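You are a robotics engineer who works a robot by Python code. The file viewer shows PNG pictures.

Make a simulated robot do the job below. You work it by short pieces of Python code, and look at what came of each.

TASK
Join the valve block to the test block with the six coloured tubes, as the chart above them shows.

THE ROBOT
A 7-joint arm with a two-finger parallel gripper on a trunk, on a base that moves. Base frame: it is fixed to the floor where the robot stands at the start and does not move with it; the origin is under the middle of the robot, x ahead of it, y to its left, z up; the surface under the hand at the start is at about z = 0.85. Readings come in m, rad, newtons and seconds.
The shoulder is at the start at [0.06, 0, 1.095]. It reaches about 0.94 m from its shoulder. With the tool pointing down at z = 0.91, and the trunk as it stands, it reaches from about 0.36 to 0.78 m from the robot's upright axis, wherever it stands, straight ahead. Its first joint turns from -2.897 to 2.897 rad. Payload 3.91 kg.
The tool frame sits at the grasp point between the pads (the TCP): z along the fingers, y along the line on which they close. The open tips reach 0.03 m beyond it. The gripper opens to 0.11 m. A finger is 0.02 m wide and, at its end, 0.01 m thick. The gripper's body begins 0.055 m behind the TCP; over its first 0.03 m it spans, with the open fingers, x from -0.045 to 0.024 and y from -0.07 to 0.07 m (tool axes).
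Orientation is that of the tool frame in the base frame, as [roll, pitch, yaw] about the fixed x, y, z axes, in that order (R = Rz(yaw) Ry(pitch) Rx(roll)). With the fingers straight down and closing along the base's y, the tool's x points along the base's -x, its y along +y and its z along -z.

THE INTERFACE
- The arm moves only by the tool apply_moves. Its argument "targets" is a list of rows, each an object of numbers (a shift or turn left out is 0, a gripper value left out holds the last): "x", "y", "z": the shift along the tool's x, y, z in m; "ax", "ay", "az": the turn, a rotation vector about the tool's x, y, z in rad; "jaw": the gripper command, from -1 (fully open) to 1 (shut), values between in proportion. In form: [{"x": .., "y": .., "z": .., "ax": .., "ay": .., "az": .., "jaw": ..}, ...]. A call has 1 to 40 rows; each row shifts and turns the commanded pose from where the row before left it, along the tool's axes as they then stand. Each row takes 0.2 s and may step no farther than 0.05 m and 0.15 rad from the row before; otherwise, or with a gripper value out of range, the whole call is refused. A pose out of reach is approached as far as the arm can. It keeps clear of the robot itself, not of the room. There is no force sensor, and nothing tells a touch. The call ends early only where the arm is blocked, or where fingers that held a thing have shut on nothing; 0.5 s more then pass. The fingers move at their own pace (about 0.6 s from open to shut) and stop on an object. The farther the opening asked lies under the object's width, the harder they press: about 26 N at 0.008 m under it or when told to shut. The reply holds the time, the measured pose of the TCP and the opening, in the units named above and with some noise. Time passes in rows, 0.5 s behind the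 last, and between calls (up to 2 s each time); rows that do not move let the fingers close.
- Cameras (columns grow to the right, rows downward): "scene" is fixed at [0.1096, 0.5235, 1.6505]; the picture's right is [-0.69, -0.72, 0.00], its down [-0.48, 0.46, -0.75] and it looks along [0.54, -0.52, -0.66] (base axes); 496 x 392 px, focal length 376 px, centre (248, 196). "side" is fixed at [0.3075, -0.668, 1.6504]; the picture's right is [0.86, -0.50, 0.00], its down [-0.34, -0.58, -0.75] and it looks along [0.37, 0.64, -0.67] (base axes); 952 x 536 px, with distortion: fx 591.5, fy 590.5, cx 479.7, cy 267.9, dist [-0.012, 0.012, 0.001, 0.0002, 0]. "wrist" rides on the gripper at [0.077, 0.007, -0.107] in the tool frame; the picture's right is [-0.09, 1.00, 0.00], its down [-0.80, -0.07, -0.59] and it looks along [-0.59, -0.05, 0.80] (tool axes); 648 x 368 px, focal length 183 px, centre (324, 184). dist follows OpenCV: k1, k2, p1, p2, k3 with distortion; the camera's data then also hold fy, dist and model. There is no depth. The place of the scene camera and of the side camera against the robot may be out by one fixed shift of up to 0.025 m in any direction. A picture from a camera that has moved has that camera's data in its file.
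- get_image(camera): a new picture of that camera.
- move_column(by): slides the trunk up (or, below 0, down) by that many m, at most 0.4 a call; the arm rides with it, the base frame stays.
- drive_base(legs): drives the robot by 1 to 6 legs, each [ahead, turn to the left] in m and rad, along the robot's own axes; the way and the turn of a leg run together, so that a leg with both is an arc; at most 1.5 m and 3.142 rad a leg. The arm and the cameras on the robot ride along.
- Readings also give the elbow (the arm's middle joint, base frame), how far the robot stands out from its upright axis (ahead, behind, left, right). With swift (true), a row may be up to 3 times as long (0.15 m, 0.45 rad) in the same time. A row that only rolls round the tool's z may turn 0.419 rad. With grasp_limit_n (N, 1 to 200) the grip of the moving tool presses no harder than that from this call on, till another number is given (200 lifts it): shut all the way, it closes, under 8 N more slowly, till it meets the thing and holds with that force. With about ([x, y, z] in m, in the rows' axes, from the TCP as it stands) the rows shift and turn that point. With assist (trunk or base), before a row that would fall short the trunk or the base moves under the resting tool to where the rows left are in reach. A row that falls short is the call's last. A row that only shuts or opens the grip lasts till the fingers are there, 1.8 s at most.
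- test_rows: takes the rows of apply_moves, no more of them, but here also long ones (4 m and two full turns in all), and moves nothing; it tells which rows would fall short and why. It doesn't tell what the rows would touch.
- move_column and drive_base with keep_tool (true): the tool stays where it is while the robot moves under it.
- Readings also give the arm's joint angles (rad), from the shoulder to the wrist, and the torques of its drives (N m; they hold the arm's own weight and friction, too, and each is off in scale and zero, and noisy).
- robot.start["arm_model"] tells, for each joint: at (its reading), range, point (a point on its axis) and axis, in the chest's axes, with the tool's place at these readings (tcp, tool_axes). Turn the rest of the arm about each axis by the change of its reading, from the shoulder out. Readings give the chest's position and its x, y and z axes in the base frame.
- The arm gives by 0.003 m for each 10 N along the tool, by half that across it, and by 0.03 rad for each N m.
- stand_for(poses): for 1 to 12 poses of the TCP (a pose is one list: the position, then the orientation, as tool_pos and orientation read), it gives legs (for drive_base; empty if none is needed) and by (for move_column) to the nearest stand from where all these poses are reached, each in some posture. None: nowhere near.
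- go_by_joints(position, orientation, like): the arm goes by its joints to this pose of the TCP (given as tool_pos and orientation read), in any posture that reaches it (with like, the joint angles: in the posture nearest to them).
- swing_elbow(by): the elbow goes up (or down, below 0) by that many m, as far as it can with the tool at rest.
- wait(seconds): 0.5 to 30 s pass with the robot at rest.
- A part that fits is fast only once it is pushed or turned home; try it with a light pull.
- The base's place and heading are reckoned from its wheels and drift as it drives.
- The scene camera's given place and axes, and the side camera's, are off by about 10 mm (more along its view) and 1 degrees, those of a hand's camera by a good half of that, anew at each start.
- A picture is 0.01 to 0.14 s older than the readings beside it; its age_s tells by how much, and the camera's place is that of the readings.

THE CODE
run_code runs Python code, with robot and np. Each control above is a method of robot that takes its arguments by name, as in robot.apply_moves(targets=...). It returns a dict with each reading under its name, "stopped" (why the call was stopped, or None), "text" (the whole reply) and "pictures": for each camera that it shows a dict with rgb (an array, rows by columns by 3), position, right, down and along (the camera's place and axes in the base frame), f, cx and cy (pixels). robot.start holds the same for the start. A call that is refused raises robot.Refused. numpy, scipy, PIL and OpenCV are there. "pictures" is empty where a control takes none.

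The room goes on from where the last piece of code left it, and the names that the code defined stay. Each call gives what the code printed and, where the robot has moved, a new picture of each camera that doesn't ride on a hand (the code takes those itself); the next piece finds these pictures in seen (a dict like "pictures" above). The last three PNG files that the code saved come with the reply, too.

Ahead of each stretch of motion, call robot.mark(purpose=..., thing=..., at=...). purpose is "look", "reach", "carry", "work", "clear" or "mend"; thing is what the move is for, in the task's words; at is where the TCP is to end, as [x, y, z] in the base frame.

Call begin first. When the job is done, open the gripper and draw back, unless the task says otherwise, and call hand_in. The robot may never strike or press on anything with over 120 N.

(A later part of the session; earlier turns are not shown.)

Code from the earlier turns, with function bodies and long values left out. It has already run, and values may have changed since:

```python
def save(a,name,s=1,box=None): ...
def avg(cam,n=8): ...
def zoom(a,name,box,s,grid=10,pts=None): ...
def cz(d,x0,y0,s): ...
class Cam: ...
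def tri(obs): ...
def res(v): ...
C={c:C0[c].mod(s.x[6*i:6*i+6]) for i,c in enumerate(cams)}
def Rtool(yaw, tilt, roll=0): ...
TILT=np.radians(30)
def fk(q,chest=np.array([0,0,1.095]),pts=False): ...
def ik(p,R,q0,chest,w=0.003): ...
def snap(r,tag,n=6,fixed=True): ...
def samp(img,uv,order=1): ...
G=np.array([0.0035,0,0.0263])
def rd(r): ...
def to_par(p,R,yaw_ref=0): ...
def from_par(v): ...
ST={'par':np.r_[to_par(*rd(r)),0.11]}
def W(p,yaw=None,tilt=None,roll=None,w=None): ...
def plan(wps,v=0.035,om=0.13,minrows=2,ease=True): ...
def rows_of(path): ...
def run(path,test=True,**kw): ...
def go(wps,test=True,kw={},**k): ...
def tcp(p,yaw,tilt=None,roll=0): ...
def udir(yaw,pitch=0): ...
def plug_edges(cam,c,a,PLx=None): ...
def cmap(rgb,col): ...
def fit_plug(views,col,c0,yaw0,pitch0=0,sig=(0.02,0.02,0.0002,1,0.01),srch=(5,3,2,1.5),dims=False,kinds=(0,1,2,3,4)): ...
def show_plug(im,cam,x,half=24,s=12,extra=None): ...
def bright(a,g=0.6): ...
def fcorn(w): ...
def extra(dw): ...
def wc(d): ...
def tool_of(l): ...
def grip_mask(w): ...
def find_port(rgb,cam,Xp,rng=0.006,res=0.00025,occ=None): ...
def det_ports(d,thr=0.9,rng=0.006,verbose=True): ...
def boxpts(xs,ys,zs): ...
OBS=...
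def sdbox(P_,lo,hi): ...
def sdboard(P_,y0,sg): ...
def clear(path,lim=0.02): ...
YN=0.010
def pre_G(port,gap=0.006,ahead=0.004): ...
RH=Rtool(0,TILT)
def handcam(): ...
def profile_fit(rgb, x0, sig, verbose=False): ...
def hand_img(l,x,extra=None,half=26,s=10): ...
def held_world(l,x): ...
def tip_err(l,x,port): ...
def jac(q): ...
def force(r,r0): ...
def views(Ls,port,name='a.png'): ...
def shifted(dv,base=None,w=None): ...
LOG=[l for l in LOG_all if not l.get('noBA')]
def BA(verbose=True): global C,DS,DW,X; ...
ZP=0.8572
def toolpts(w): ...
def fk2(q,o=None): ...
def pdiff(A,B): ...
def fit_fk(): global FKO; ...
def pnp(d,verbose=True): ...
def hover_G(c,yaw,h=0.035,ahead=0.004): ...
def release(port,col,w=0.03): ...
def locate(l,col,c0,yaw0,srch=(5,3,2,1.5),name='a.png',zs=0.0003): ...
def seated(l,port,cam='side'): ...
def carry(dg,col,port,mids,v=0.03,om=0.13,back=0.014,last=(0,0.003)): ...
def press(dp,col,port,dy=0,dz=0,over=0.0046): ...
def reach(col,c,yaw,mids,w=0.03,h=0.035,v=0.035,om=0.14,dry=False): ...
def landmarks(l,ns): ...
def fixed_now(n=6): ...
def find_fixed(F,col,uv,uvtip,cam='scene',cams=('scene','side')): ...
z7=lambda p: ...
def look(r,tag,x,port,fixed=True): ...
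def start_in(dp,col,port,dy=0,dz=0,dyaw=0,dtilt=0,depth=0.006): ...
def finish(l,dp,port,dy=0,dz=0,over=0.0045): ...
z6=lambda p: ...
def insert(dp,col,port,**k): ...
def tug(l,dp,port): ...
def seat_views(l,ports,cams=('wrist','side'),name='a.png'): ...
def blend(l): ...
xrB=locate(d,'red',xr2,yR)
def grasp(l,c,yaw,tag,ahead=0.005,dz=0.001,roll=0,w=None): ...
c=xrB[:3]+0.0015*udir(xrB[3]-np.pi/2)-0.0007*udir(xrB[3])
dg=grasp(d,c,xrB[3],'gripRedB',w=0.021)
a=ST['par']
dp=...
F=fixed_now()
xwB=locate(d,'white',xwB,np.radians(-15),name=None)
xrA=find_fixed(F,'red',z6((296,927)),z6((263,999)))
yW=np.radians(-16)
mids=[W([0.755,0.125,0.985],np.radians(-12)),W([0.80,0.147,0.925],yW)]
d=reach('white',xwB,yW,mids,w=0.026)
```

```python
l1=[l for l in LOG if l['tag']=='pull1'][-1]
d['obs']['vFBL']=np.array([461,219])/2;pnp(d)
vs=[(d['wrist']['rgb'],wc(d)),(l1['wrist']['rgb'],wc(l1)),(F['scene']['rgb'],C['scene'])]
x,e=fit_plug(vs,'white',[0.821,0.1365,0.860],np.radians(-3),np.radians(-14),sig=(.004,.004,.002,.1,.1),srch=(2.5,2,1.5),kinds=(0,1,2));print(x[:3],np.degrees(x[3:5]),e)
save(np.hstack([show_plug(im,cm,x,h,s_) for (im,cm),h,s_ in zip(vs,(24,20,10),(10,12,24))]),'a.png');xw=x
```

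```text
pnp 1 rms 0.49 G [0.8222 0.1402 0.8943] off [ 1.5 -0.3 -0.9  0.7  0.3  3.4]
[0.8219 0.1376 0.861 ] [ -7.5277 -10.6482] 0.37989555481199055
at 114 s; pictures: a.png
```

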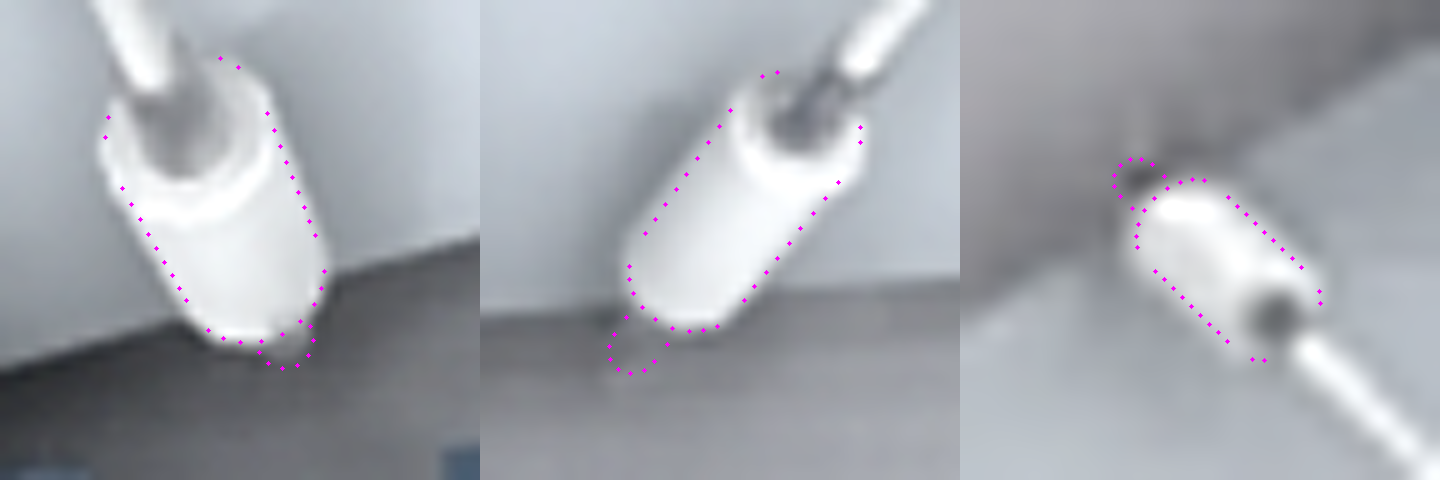

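```python
dg=grasp(d,[0.822,0.1375],np.radians(-14),'gripWhiteB',dz=0.003,ahead=0.004)
assert 0.0115<dg['r']['width']<0.0145
a=ST['par'];yP=np.radians(113);gP=np.array([0.497,0.302,a[2]+0.0005])
robot.mark(purpose='carry',thing='white tube, off the red tube',at=tcp(gP,yP))
path=plan([W(a[:3]+[-0.014,0.008,0.035]),W([0.72,0.21,0.99],np.radians(22)),W([0.58,0.295,0.98],np.radians(85)),W(gP+[0.004,0.002,0.035],yP),W(gP)],v=0.03,om=0.14);o=clear(path)
assert min(o.values())>0.003
r=run(path);d=snap(r,'park');pnp(d);save(bright(d['wrist']['rgb']),'a.png',2)
```

```text
clear mm {'finger-wall': 9.0, 'body-valve': 7.7, 'finger-table': 4.2}
t 115.3 rows 4 stop None G [0.8171 0.1386 0.8593] err mm/mrad [-0.1 -0.2 -2.3 -2.9  0.4  4. ] w 0.0257 
   q [-0.585, 0.614, -0.367, 1.728, -0.176, 0.386, 0.726] tau [0.58, -22.05, -3.3, -7.92, -0.27, -0.61, -0.08] chest [0.1495, 0.0005, 0.9744]
pnp 0 rms - G [0.8171 0.1384 0.8591] off [-0.1 -0.5 -2.5 -1.8  0.2  3.7]
corr [0.001  0.0001 0.0011]
t 116.0 rows 2 stop None G [0.8184 0.1377 0.862 ] err mm/mrad [ 0.2 -1.2 -0.7 -0.5 -1.6  3.1] w 0.0127 
   q [-0.585, 0.613, -0.365, 1.723, -0.175, 0.393, 0.724] tau [0.79, -22.62, -3.18, -8.46, -0.26, -0.52, -0.09] chest [0.1495, 0.0004, 0.9744]
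pnp 0 rms - G [0.8181 0.1392 0.8613] off [-0.1  0.3 -1.4 -0.3 -0.3  3.1]
prior [ 0.0042 -0.0007 -0.0041] in hand [ 0.0068 -0.0035 -0.0003]
clear mm {'finger-wall': 15.2, 'finger-table': 5.2, 'body-valve': 7.7}
t 120.8 rows 22 stop None G [0.4968 0.3008 0.8627] err mm/mrad [-0.2 -1.2 -0.5 -2.8  2.4  1.4] w 0.0126 
   q [-0.112, 0.339, 0.482, 2.21, 0.639, 0.639, -1.925] tau [0.45, -15.08, 1.54, -6.57, 0.3, 0.4, -0.07] chest [0.1495, 0.0004, 0.9744]
pnp 0 rms - G [0.4964 0.3018 0.8623] off [-0.6 -0.2 -0.9 -1.5  2.2  2. ]
at 121 s; pictures: scene, side, a.png
```

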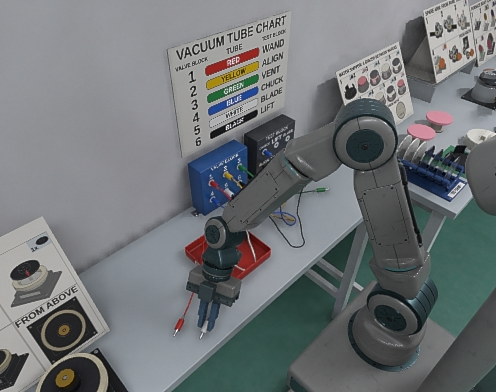

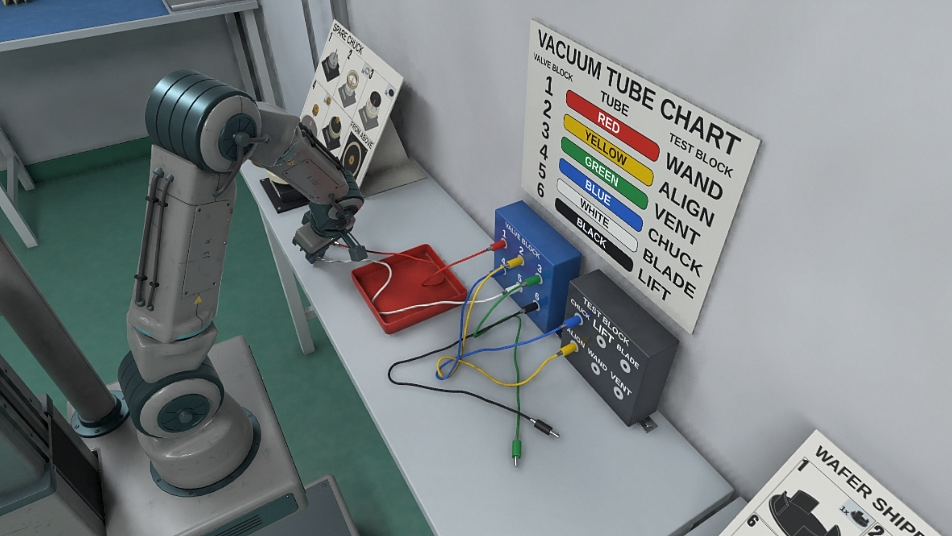

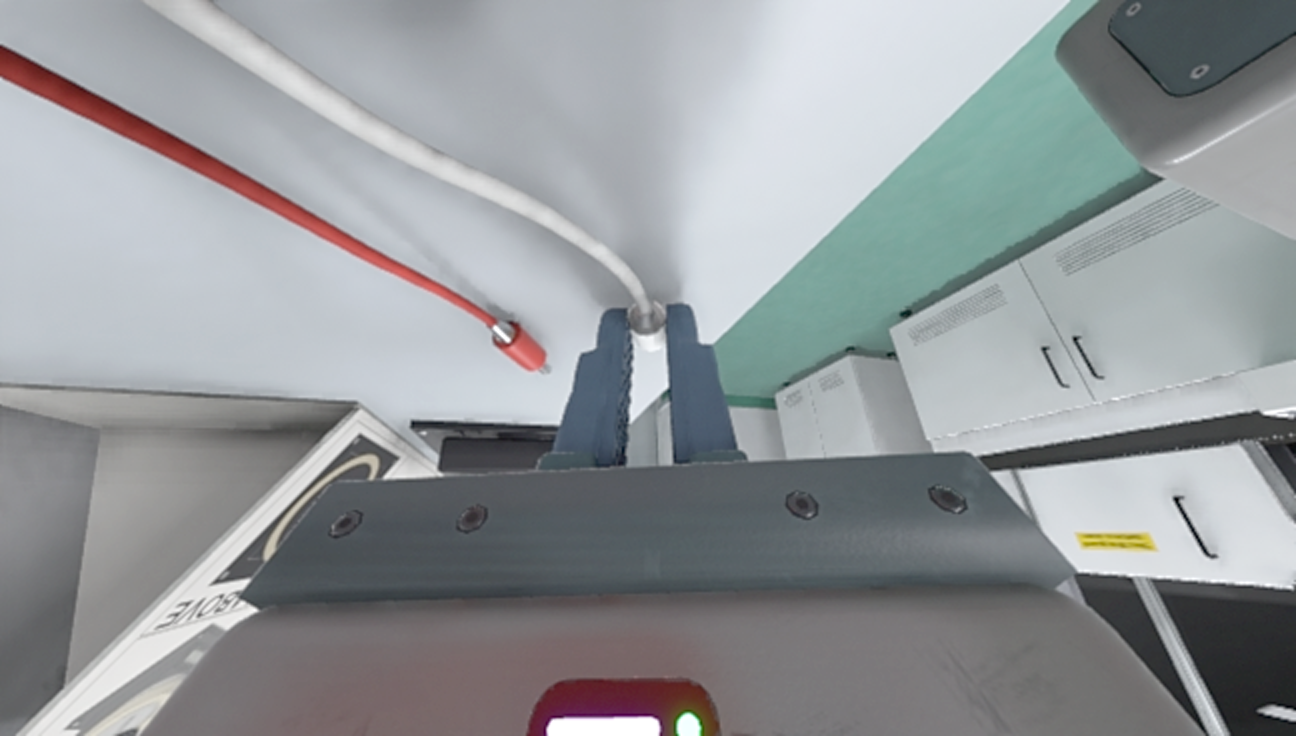

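```python
robot.mark(purpose='clear',thing='white tube',at=tcp(ST['par'][:3],yP))
a=ST['par'].copy();a[6]=0.03;r=run([a],test=False);d=snap(r,'parkrel');pnp(d);save(bright(d['wrist']['rgb']),'a.png',2)
xrA=locate(d,'red',xrA,xrA[3],name=None)
```

```text
t 121.4 rows 1 stop None G [0.4967 0.3009 0.8628] err mm/mrad [-0.3 -1.1 -0.4 -2.8  2.4  1.4] w 0.0297 
   q [-0.112, 0.339, 0.482, 2.21, 0.637, 0.639, -1.925] tau [0.78, -14.24, 1.81, -6.44, 0.42, 0.34, -0.08] chest [0.1494, 0.0004, 0.9744]
pnp 0 rms - G [0.4963 0.3017 0.8623] off [-0.7 -0.3 -0.9 -1.1  1.7  1.8]
red [0.5421 0.3456 0.8567] yaw 117.1 rms 0.21
at 122 s; pictures: scene, side, a.png
```

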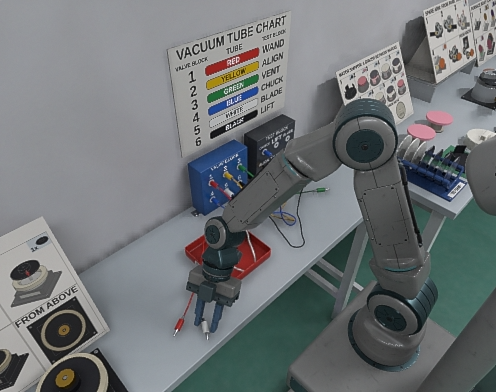

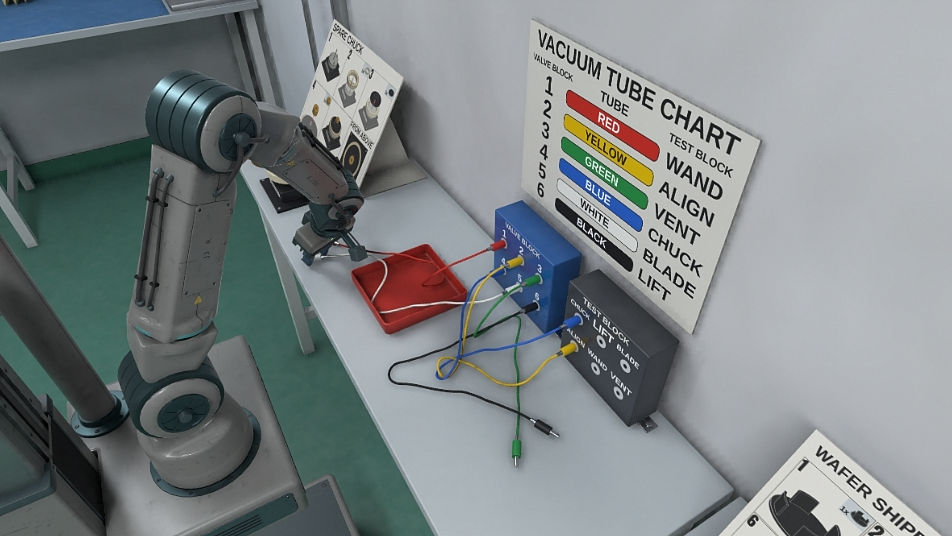

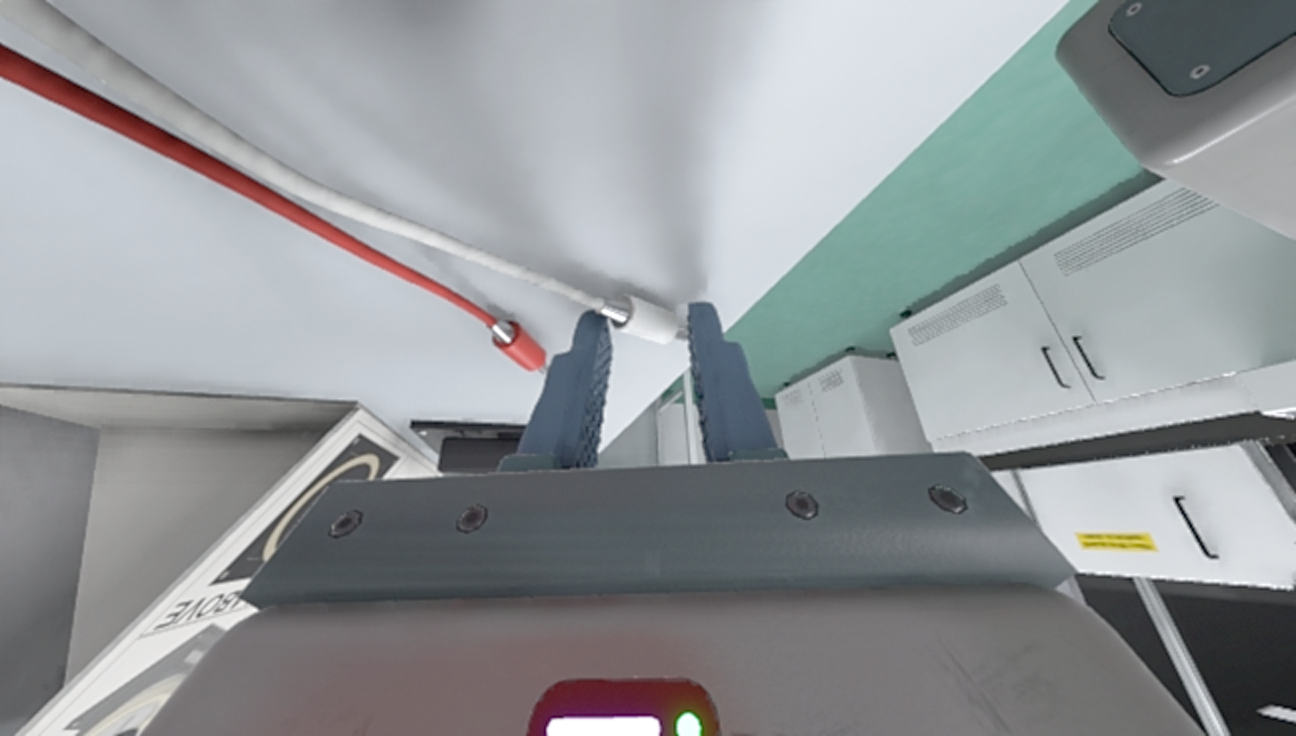

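```python
a=ST['par'];yR=xrA[3]
robot.mark(purpose='reach',thing='red tube',at=tcp(xrA[:3],yR))
path=plan([W(a[:3]+[0,0,0.022]),W([0.518,0.32,0.899]),W(hover_G(xrA,yR,0.03),yR)],v=0.025);clear(path)
r=run(path);d=snap(r,'hovRedA');pnp(d);save(bright(d['wrist']['rgb']),'b.png',2)
xr=locate(d,'red',xrA,yR)
```

```text
clear mm {'finger-table': 5.7}
t 123.1 rows 6 stop None G [0.5452 0.3409 0.8886] err mm/mrad [ 1.2 -1.1 -1.6  1.4 -1.6  4.8] w 0.0297 
   q [-0.188, 0.429, 0.449, 1.957, 0.485, 0.787, -1.789] tau [0.36, -16.72, 2.83, -7.62, 0.62, 0.15, -0.06] chest [0.1495, 0.0004, 0.9744]
pnp 0 rms - G [0.5449 0.3413 0.8887] off [ 1.  -0.7 -1.5  0.5 -1.7  4.1]
red [0.543  0.3452 0.8568] yaw 118.3 rms 0.27
at 123 s; pictures: scene, side, b.png, a.png
```

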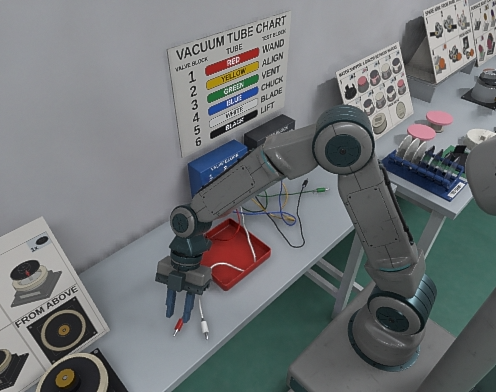

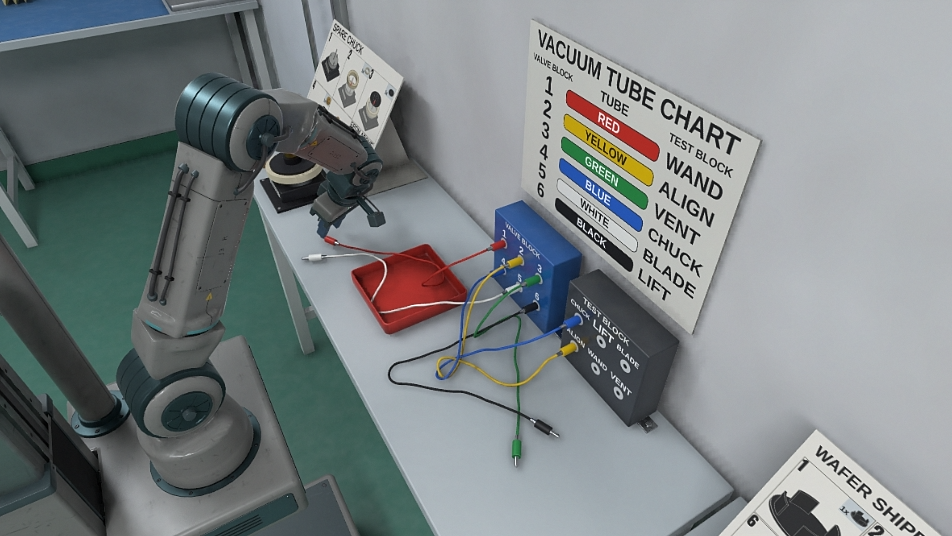

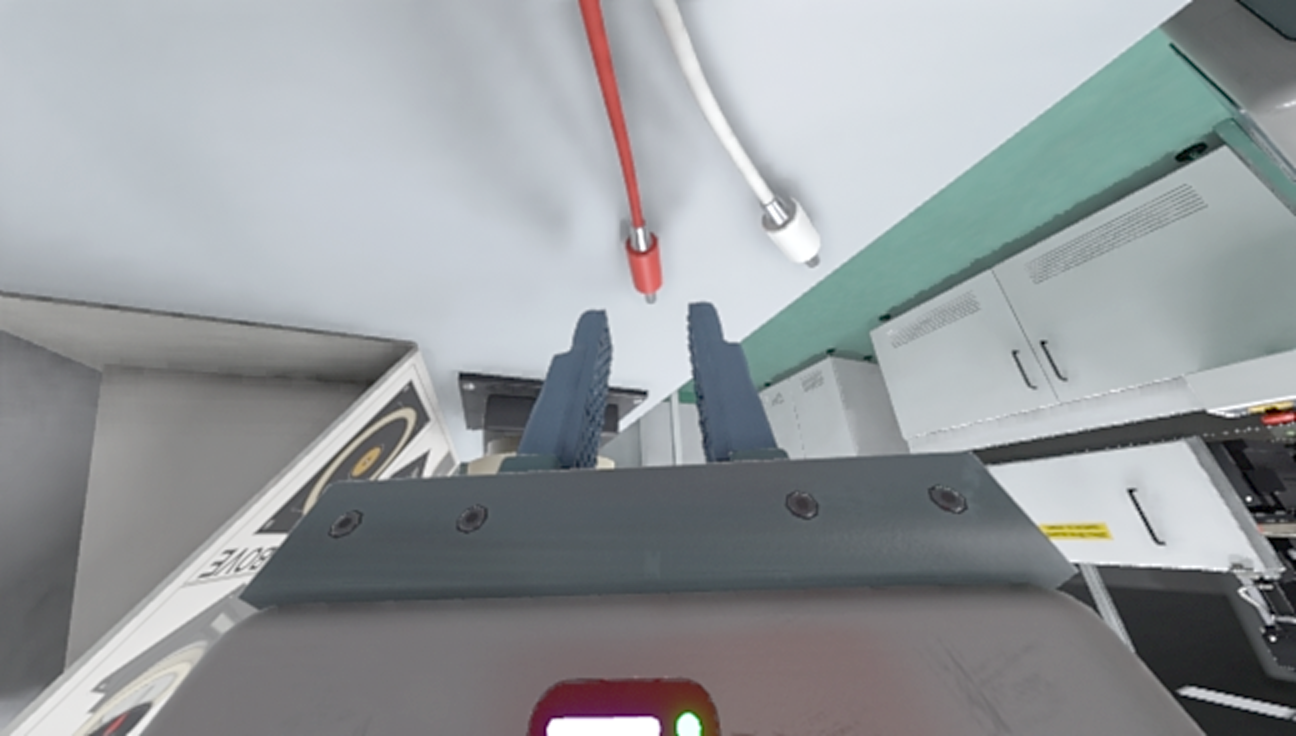

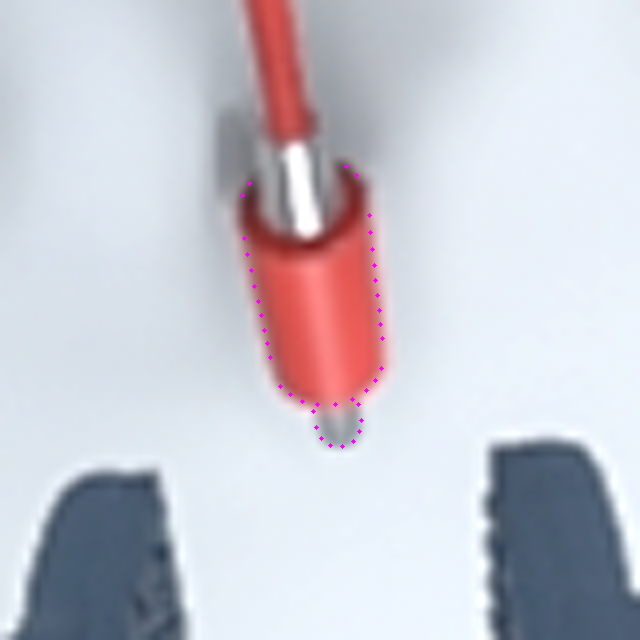

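```python
dWh=d
dg=grasp(d,xr[:3]-0.0005*udir(xr[3]),xr[3],'gripRedA')
assert 0.0115<dg['r']['width']<0.0138
a=ST['par']
dp=carry(dg,'red','WAND',[W(a[:3]+[0.006,0,0.035]),W([0.62,0.20,1.07],np.radians(90)),W([0.615,0.0,1.14],np.radians(48)),W([0.655,-0.19,1.07],np.radians(12)),W([0.715,-0.242,0.95],YN)],last=(-0.005,0.006),v=0.034,om=0.14)
```

```text
clear mm {'finger-table': 2.5}
t 124.1 rows 3 stop None G [0.5454 0.3416 0.858 ] err mm/mrad [ 0.3  0.5 -2.  -3.3 -1.6  2.2] w 0.0297 
   q [-0.185, 0.492, 0.454, 1.974, 0.48, 0.726, -1.834] tau [0.94, -18.35, 2.66, -6.67, 0.49, 0.19, -0.09] chest [0.1496, 0.0004, 0.9744]
pnp 0 rms - G [0.5452 0.3407 0.8579] off [ 0.1 -0.3 -2.  -3.2 -1.6  3.7]
t 124.7 rows 1 stop None G [0.5452 0.3414 0.8579] err mm/mrad [ 0.1  0.3 -2.   6.2 -2.6  4.9] w 0.0125 
   q [-0.185, 0.494, 0.454, 1.97, 0.475, 0.731, -1.838] tau [0.7, -17.64, 2.73, -7.19, 0.48, 0.14, -0.08] chest [0.1494, 0.0004, 0.9744]
pnp 0 rms - G [0.5455 0.3408 0.8581] off [ 0.4 -0.3 -1.8  6.5 -2.3  3.5]
prior [ 0.0046 -0.     -0.0009] in hand [ 0.0051 -0.0009  0.0014]
clear mm {'finger-table': 2.5}
t 131.0 rows 29 stop None G [ 0.7502 -0.2327  0.902 ] err mm/mrad [ 1.5 -1.4 -1.   3.4 -2.6  3.1] w 0.0125 
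   q [0.426, 0.443, -0.096, 1.834, 0.653, 0.487, -1.035] tau [1.07, -19.59, -0.35, -8.77, 0.31, -0.31, -0.1] chest [0.1495, 0.0002, 0.9742]
pnp 1 rms 0.36 G [ 0.7496 -0.2309  0.9008] off [ 1.   0.4 -2.2  1.8 -3.   2.1]
in hand [ 0.0053 -0.0009 -0.0185]
tip rel port mm [-3.86  0.46 -0.27] yaw,pitch deg [ 0.11 -1.23]
at 131 s; pictures: scene, side, b.png, a.png, c.png
```

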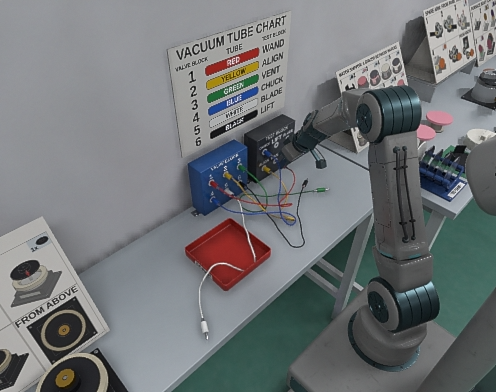

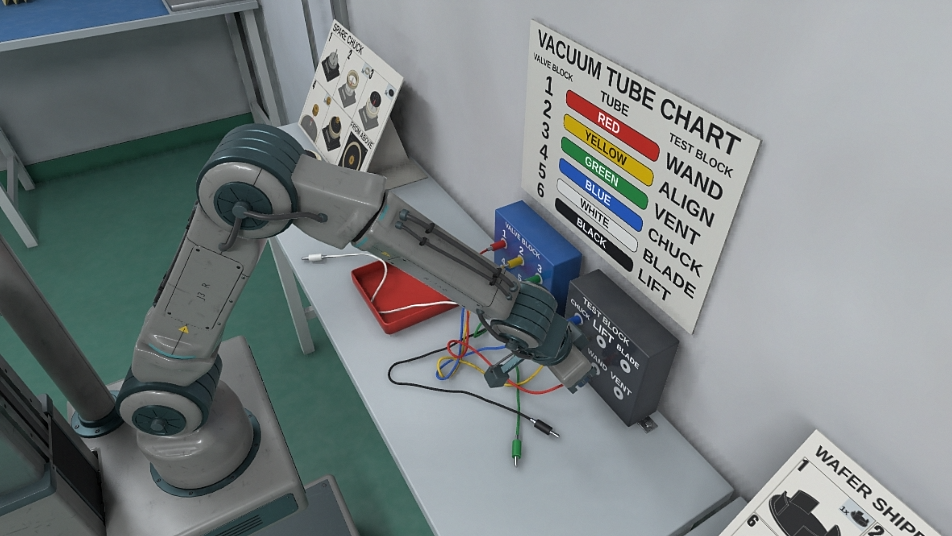

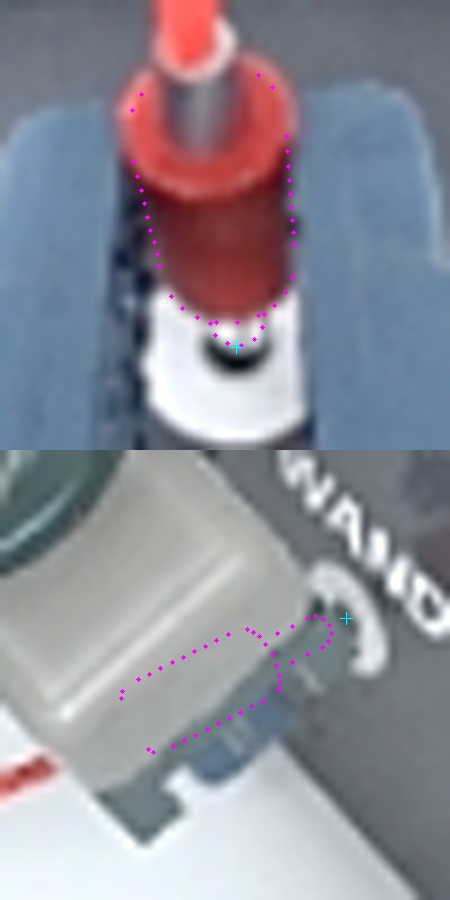

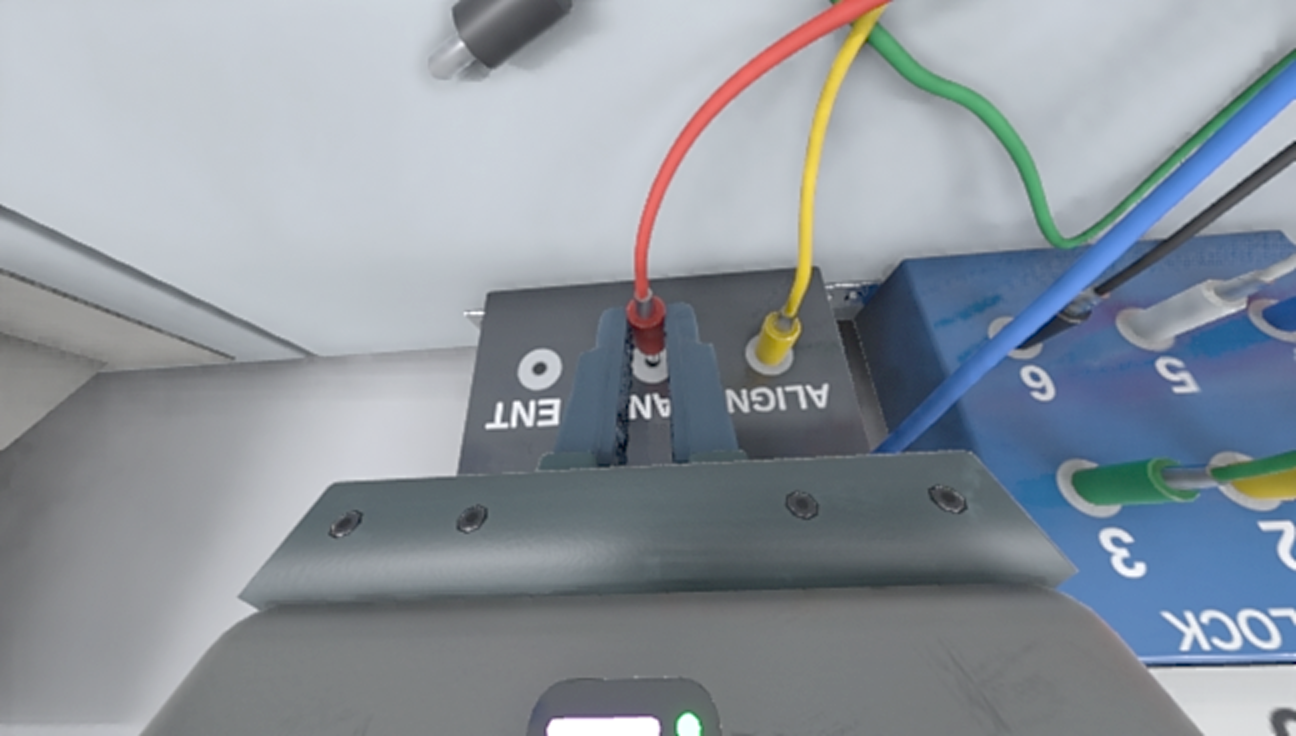

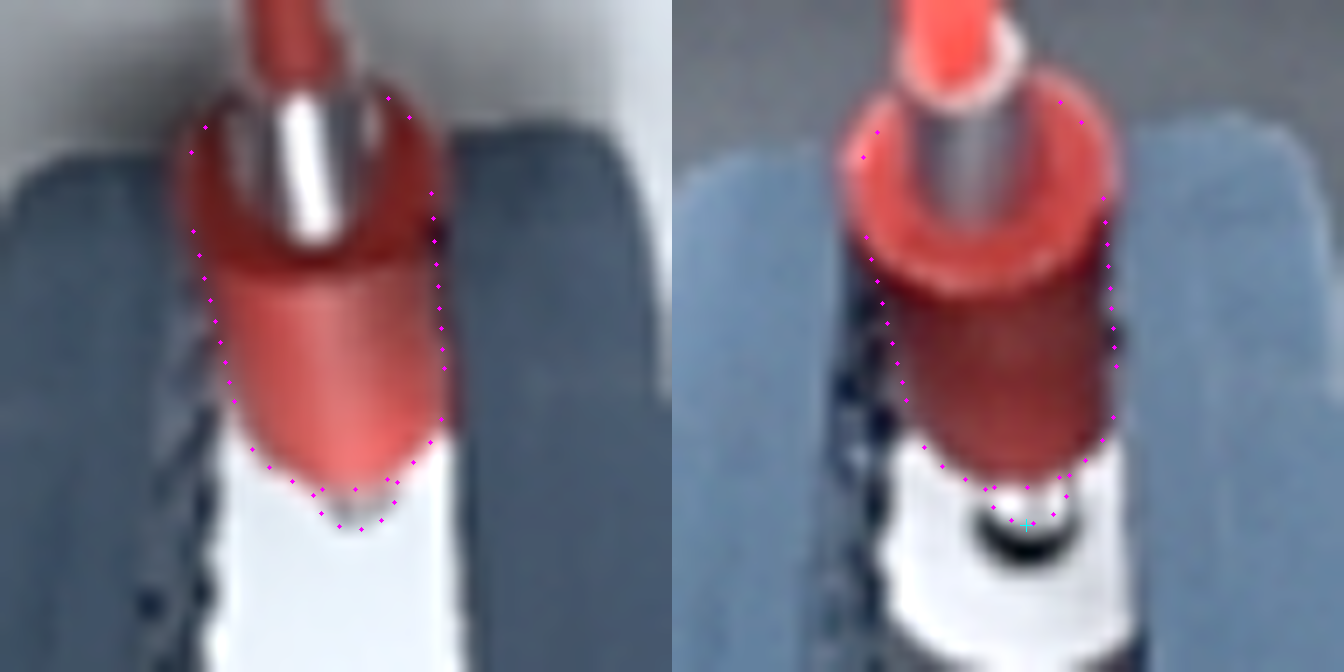

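```python
d=insert(dp,'red','WAND',dz=-0.0001,over=0.0045)
F=fixed_now()
xkA=find_fixed(F,'black',np.array([543.3,428]),np.array([559.5,437.5]),cam='side');xgB=find_fixed(F,'green',np.array([516.7,448.8]),np.array([515.8,467]),cam='side')
```

```text
push 24.9 -0.5 -0.1
t 132.5 rows 6 stop None G [ 0.7697 -0.2312  0.9012] err mm/mrad [ -3.8   0.3  -1.7   2.8 -12.6   5.8] w 0.0125 
   q [0.393, 0.489, -0.119, 1.758, 0.618, 0.524, -0.977] tau [0.45, -21.38, 0.46, -13.45, 1.31, -2.67, -0.1] chest [0.1488, 0.0005, 0.9747]
pnp 1 rms 0.18 G [ 0.7694 -0.2317  0.901 ] off [ -4.2  -0.1  -1.9   3.9 -14.    6.4]
in hand [ 0.0053 -0.0007 -0.0134]
tip rel port mm [15.95 -0.42 -0.11] yaw,pitch deg [ 0.24 -1.57]
force [10.834  -3.2582  1.417 ]
t 133.1 rows 2 stop None G [ 0.7697 -0.2311  0.9009] err mm/mrad [ 2.   0.5 -2.   3.4 -1.6  1.4] w 0.0125 
   q [0.403, 0.482, -0.106, 1.772, 0.632, 0.504, -0.995] tau [1.55, -21.1, -1.16, -7.62, 0.04, -0.04, -0.13] chest [0.1498, -0.0005, 0.9749]
pnp 1 rms 0.13 G [ 0.769  -0.2315  0.9009] off [ 1.3  0.1 -2.   3.5 -2.1  1.8]
in hand [ 0.0052 -0.0007 -0.0095]
tip rel port mm [15.42 -0.21  0.34] yaw,pitch deg [ 0.2  -0.67]
force [-5.5983  1.08    3.0315] hand moved mm [-0.42  0.23 -0.13]
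black [ 0.672  -0.2561  0.8569] -67.3 -65.8 0.13
green [ 0.6158 -0.268   0.8571] -124.4 -125.4 0.2
at 133 s; pictures: scene, side, a.png
```

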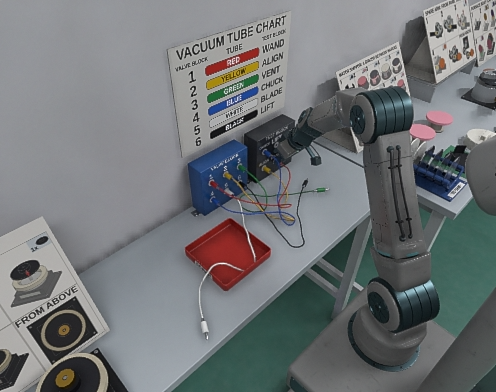

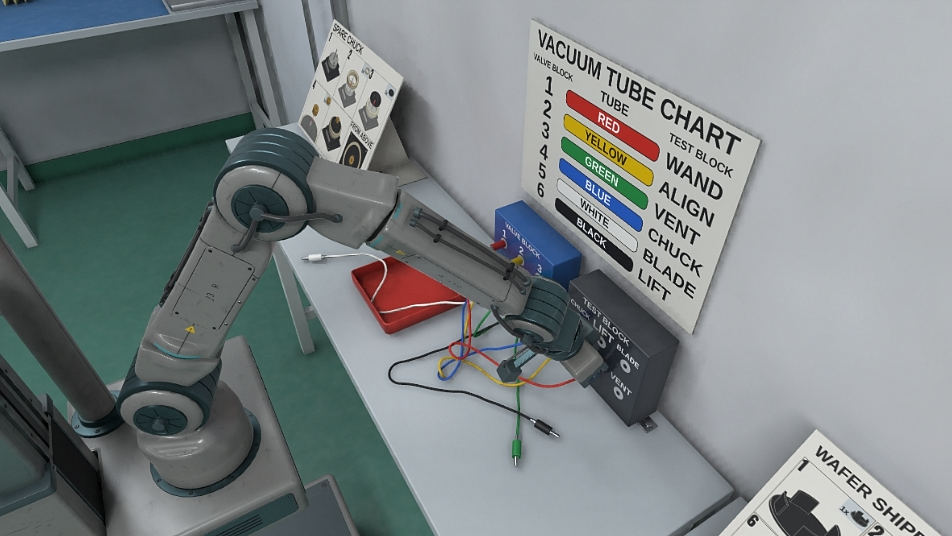

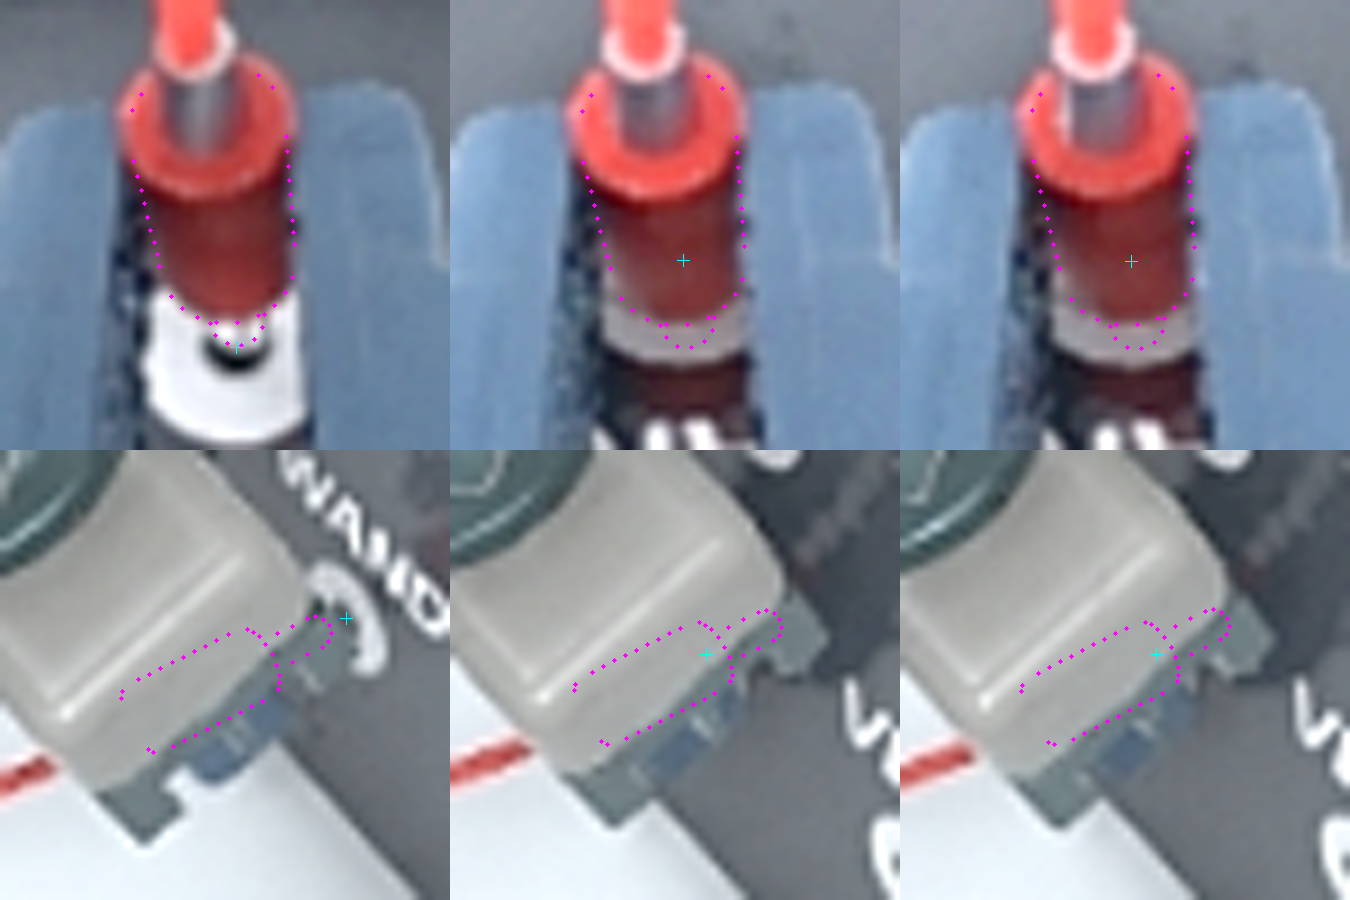

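```python
yK=xkA[3];mids=[W([0.70,-0.258,0.935],np.radians(-35))]
reach('black',xkA,yK,mids,w=0.026,dry=True)
release('WAND','red',w=0.026)
d=reach('black',xkA,yK,mids,w=0.026)
xk=locate(d,'black',xkA,yK);xgB=locate(d,'green',xgB,xgB[3],name=None)
```

```text
clear mm {'finger-test': 5.7, 'body-test': 17.8, 'body-plugCHUCK': 16.3}
every row is in reach
t 133.8 rows 1 stop None G [ 0.7673 -0.2323  0.9022] err mm/mrad [-0.4 -0.7 -0.7  2.4 -0.6  1.4] w 0.0266 
   q [0.407, 0.478, -0.105, 1.777, 0.635, 0.501, -0.998] tau [0.41, -20.98, -0.93, -8.89, 0.17, -0.24, -0.08] chest [0.1493, -0.0006, 0.9749]
clear mm {'finger-test': 5.5, 'finger-plugWAND': 5.8, 'body-test': 17.8, 'body-plugCHUCK': 16.3}
t 136.5 rows 11 stop None G [ 0.671  -0.2513  0.8945] err mm/mrad [ 0.6  1.2 -0.7  1.1 -0.6  3.1] w 0.0266 
   q [-0.447, 0.564, -1.011, 1.998, 0.264, 0.433, 0.569] tau [0.95, -15.83, -6.4, -7.29, -0.32, -0.48, -0.14] chest [0.1493, -0.0004, 0.9749]
pnp 1 rms 0.18 G [ 0.6708 -0.251   0.8942] off [ 0.4  1.5 -1.   1.7 -0.3  2.5]
black [ 0.6721 -0.256   0.8573] yaw -67.0 rms 0.12
green [ 0.6162 -0.2681  0.8567] yaw -123.8 rms 0.22
at 136 s; pictures: scene, side, b.png, a.png
```

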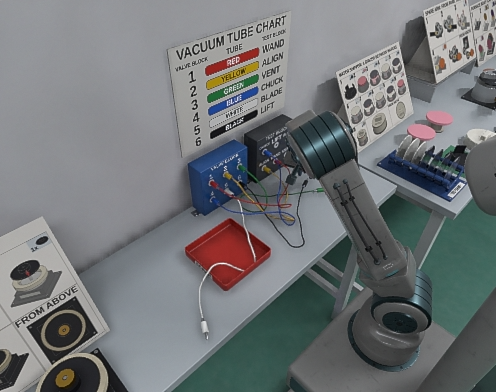

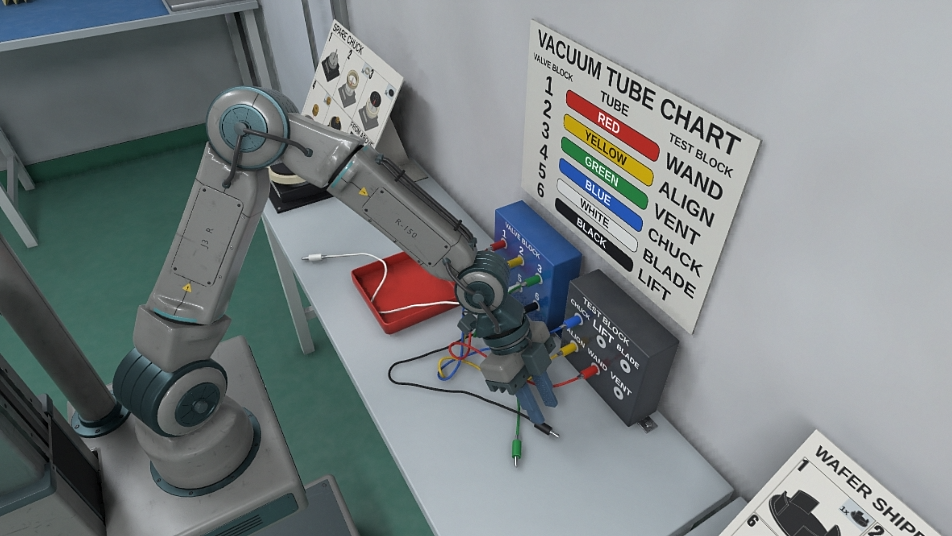

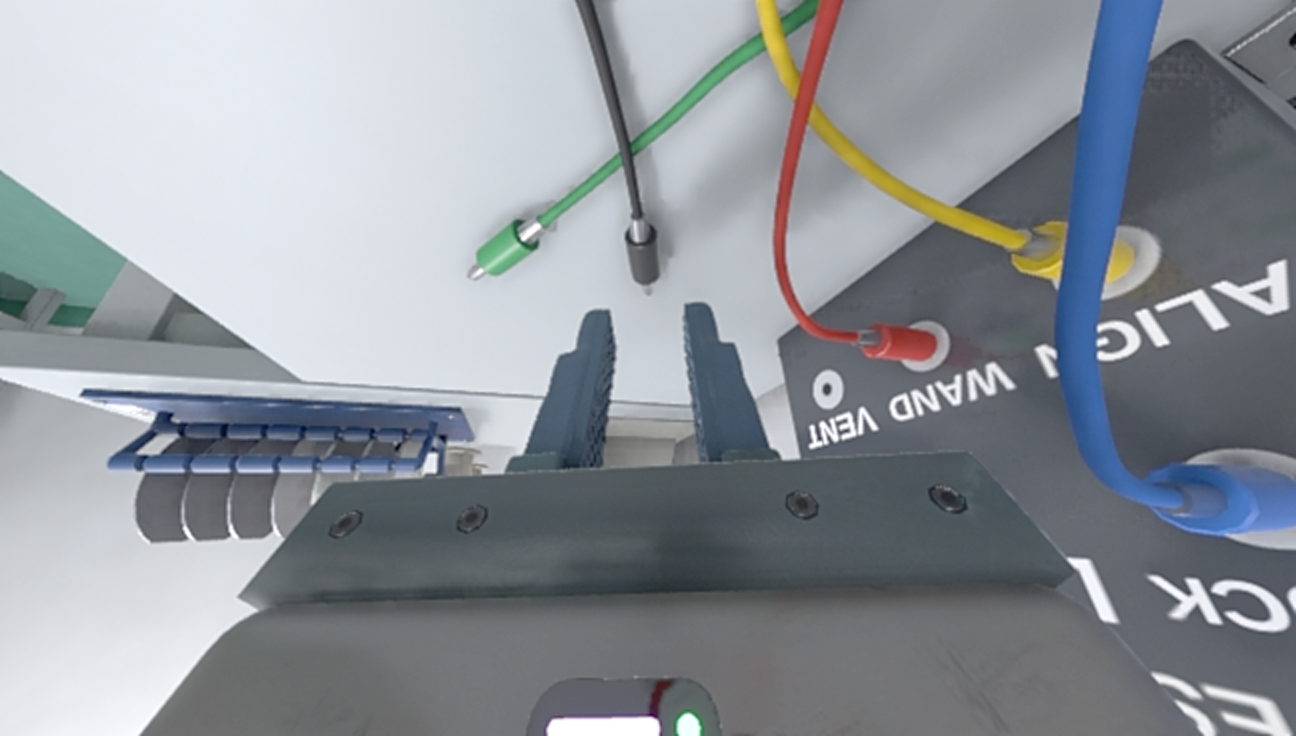

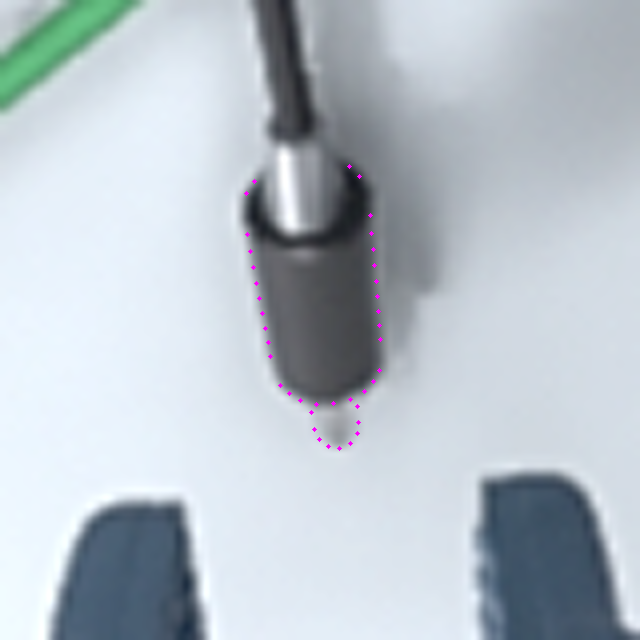

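```python
dg=grasp(d,xk,xk[3],'gripBlackA')
assert 0.0115<dg['r']['width']<0.0138
a=ST['par']
dp=carry(dg,'black','LIFT',[W(a[:3]+[-0.002,0,0.04]),W([0.685,-0.238,0.955],np.radians(-32))],last=(-0.001,0.002))
```

```text
clear mm {'finger-table': 2.2}
t 137.7 rows 4 stop None G [ 0.6699 -0.2516  0.8574] err mm/mrad [-0.   0.5 -2.3 -2.2 -1.6  1.4] w 0.0266 
   q [-0.38, 0.611, -0.923, 2.03, 0.305, 0.342, 0.552] tau [0.52, -17.25, -6.64, -6.31, -0.19, -0.55, -0.07] chest [0.1495, -0.0006, 0.9749]
pnp 0 rms - G [ 0.6699 -0.2516  0.8571] off [ 0.1  0.5 -2.5 -2.  -1.   1. ]
corr [0.0002 0.0001 0.0011]
t 138.3 rows 2 stop None G [ 0.6706 -0.2528  0.8587] err mm/mrad [ 0.5 -0.8 -2.1 -2.2 -1.6  1.4] w 0.0123 
   q [-0.382, 0.609, -0.927, 2.028, 0.305, 0.346, 0.553] tau [0.86, -16.84, -6.08, -6.72, -0.18, -0.61, -0.1] chest [0.1494, -0.0005, 0.9749]
pnp 0 rms - G [ 0.6701 -0.2522  0.8585] off [ 0.1 -0.2 -2.2 -2.8 -0.8  1.1]
prior [ 0.0043  0.0003 -0.0013] in hand [ 0.0051 -0.001  -0.003 ]
clear mm {'finger-table': 3.3}
t 141.4 rows 13 stop None G [ 0.748  -0.231   0.9669] err mm/mrad [-0.6  0.3 -1.3 -1.2  3.4 -1.4] w 0.0123 
   q [0.29, 0.363, -0.265, 1.766, 0.6, 0.639, -0.939] tau [1.27, -19.41, -0.98, -9.05, 0.47, -0.54, -0.12] chest [0.1494, -0.0006, 0.9749]
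pnp 2 rms 0.36 G [ 0.748  -0.2309  0.9656] off [-0.6  0.4 -2.6 -2.   1.4 -1.5]
in hand [ 0.0048 -0.0011 -0.0116]
tip rel port mm [-5.89  0.35 -0.35] yaw,pitch deg [-0.11 -0.58]
at 141 s; pictures: scene, side, b.png, a.png, c.png
```

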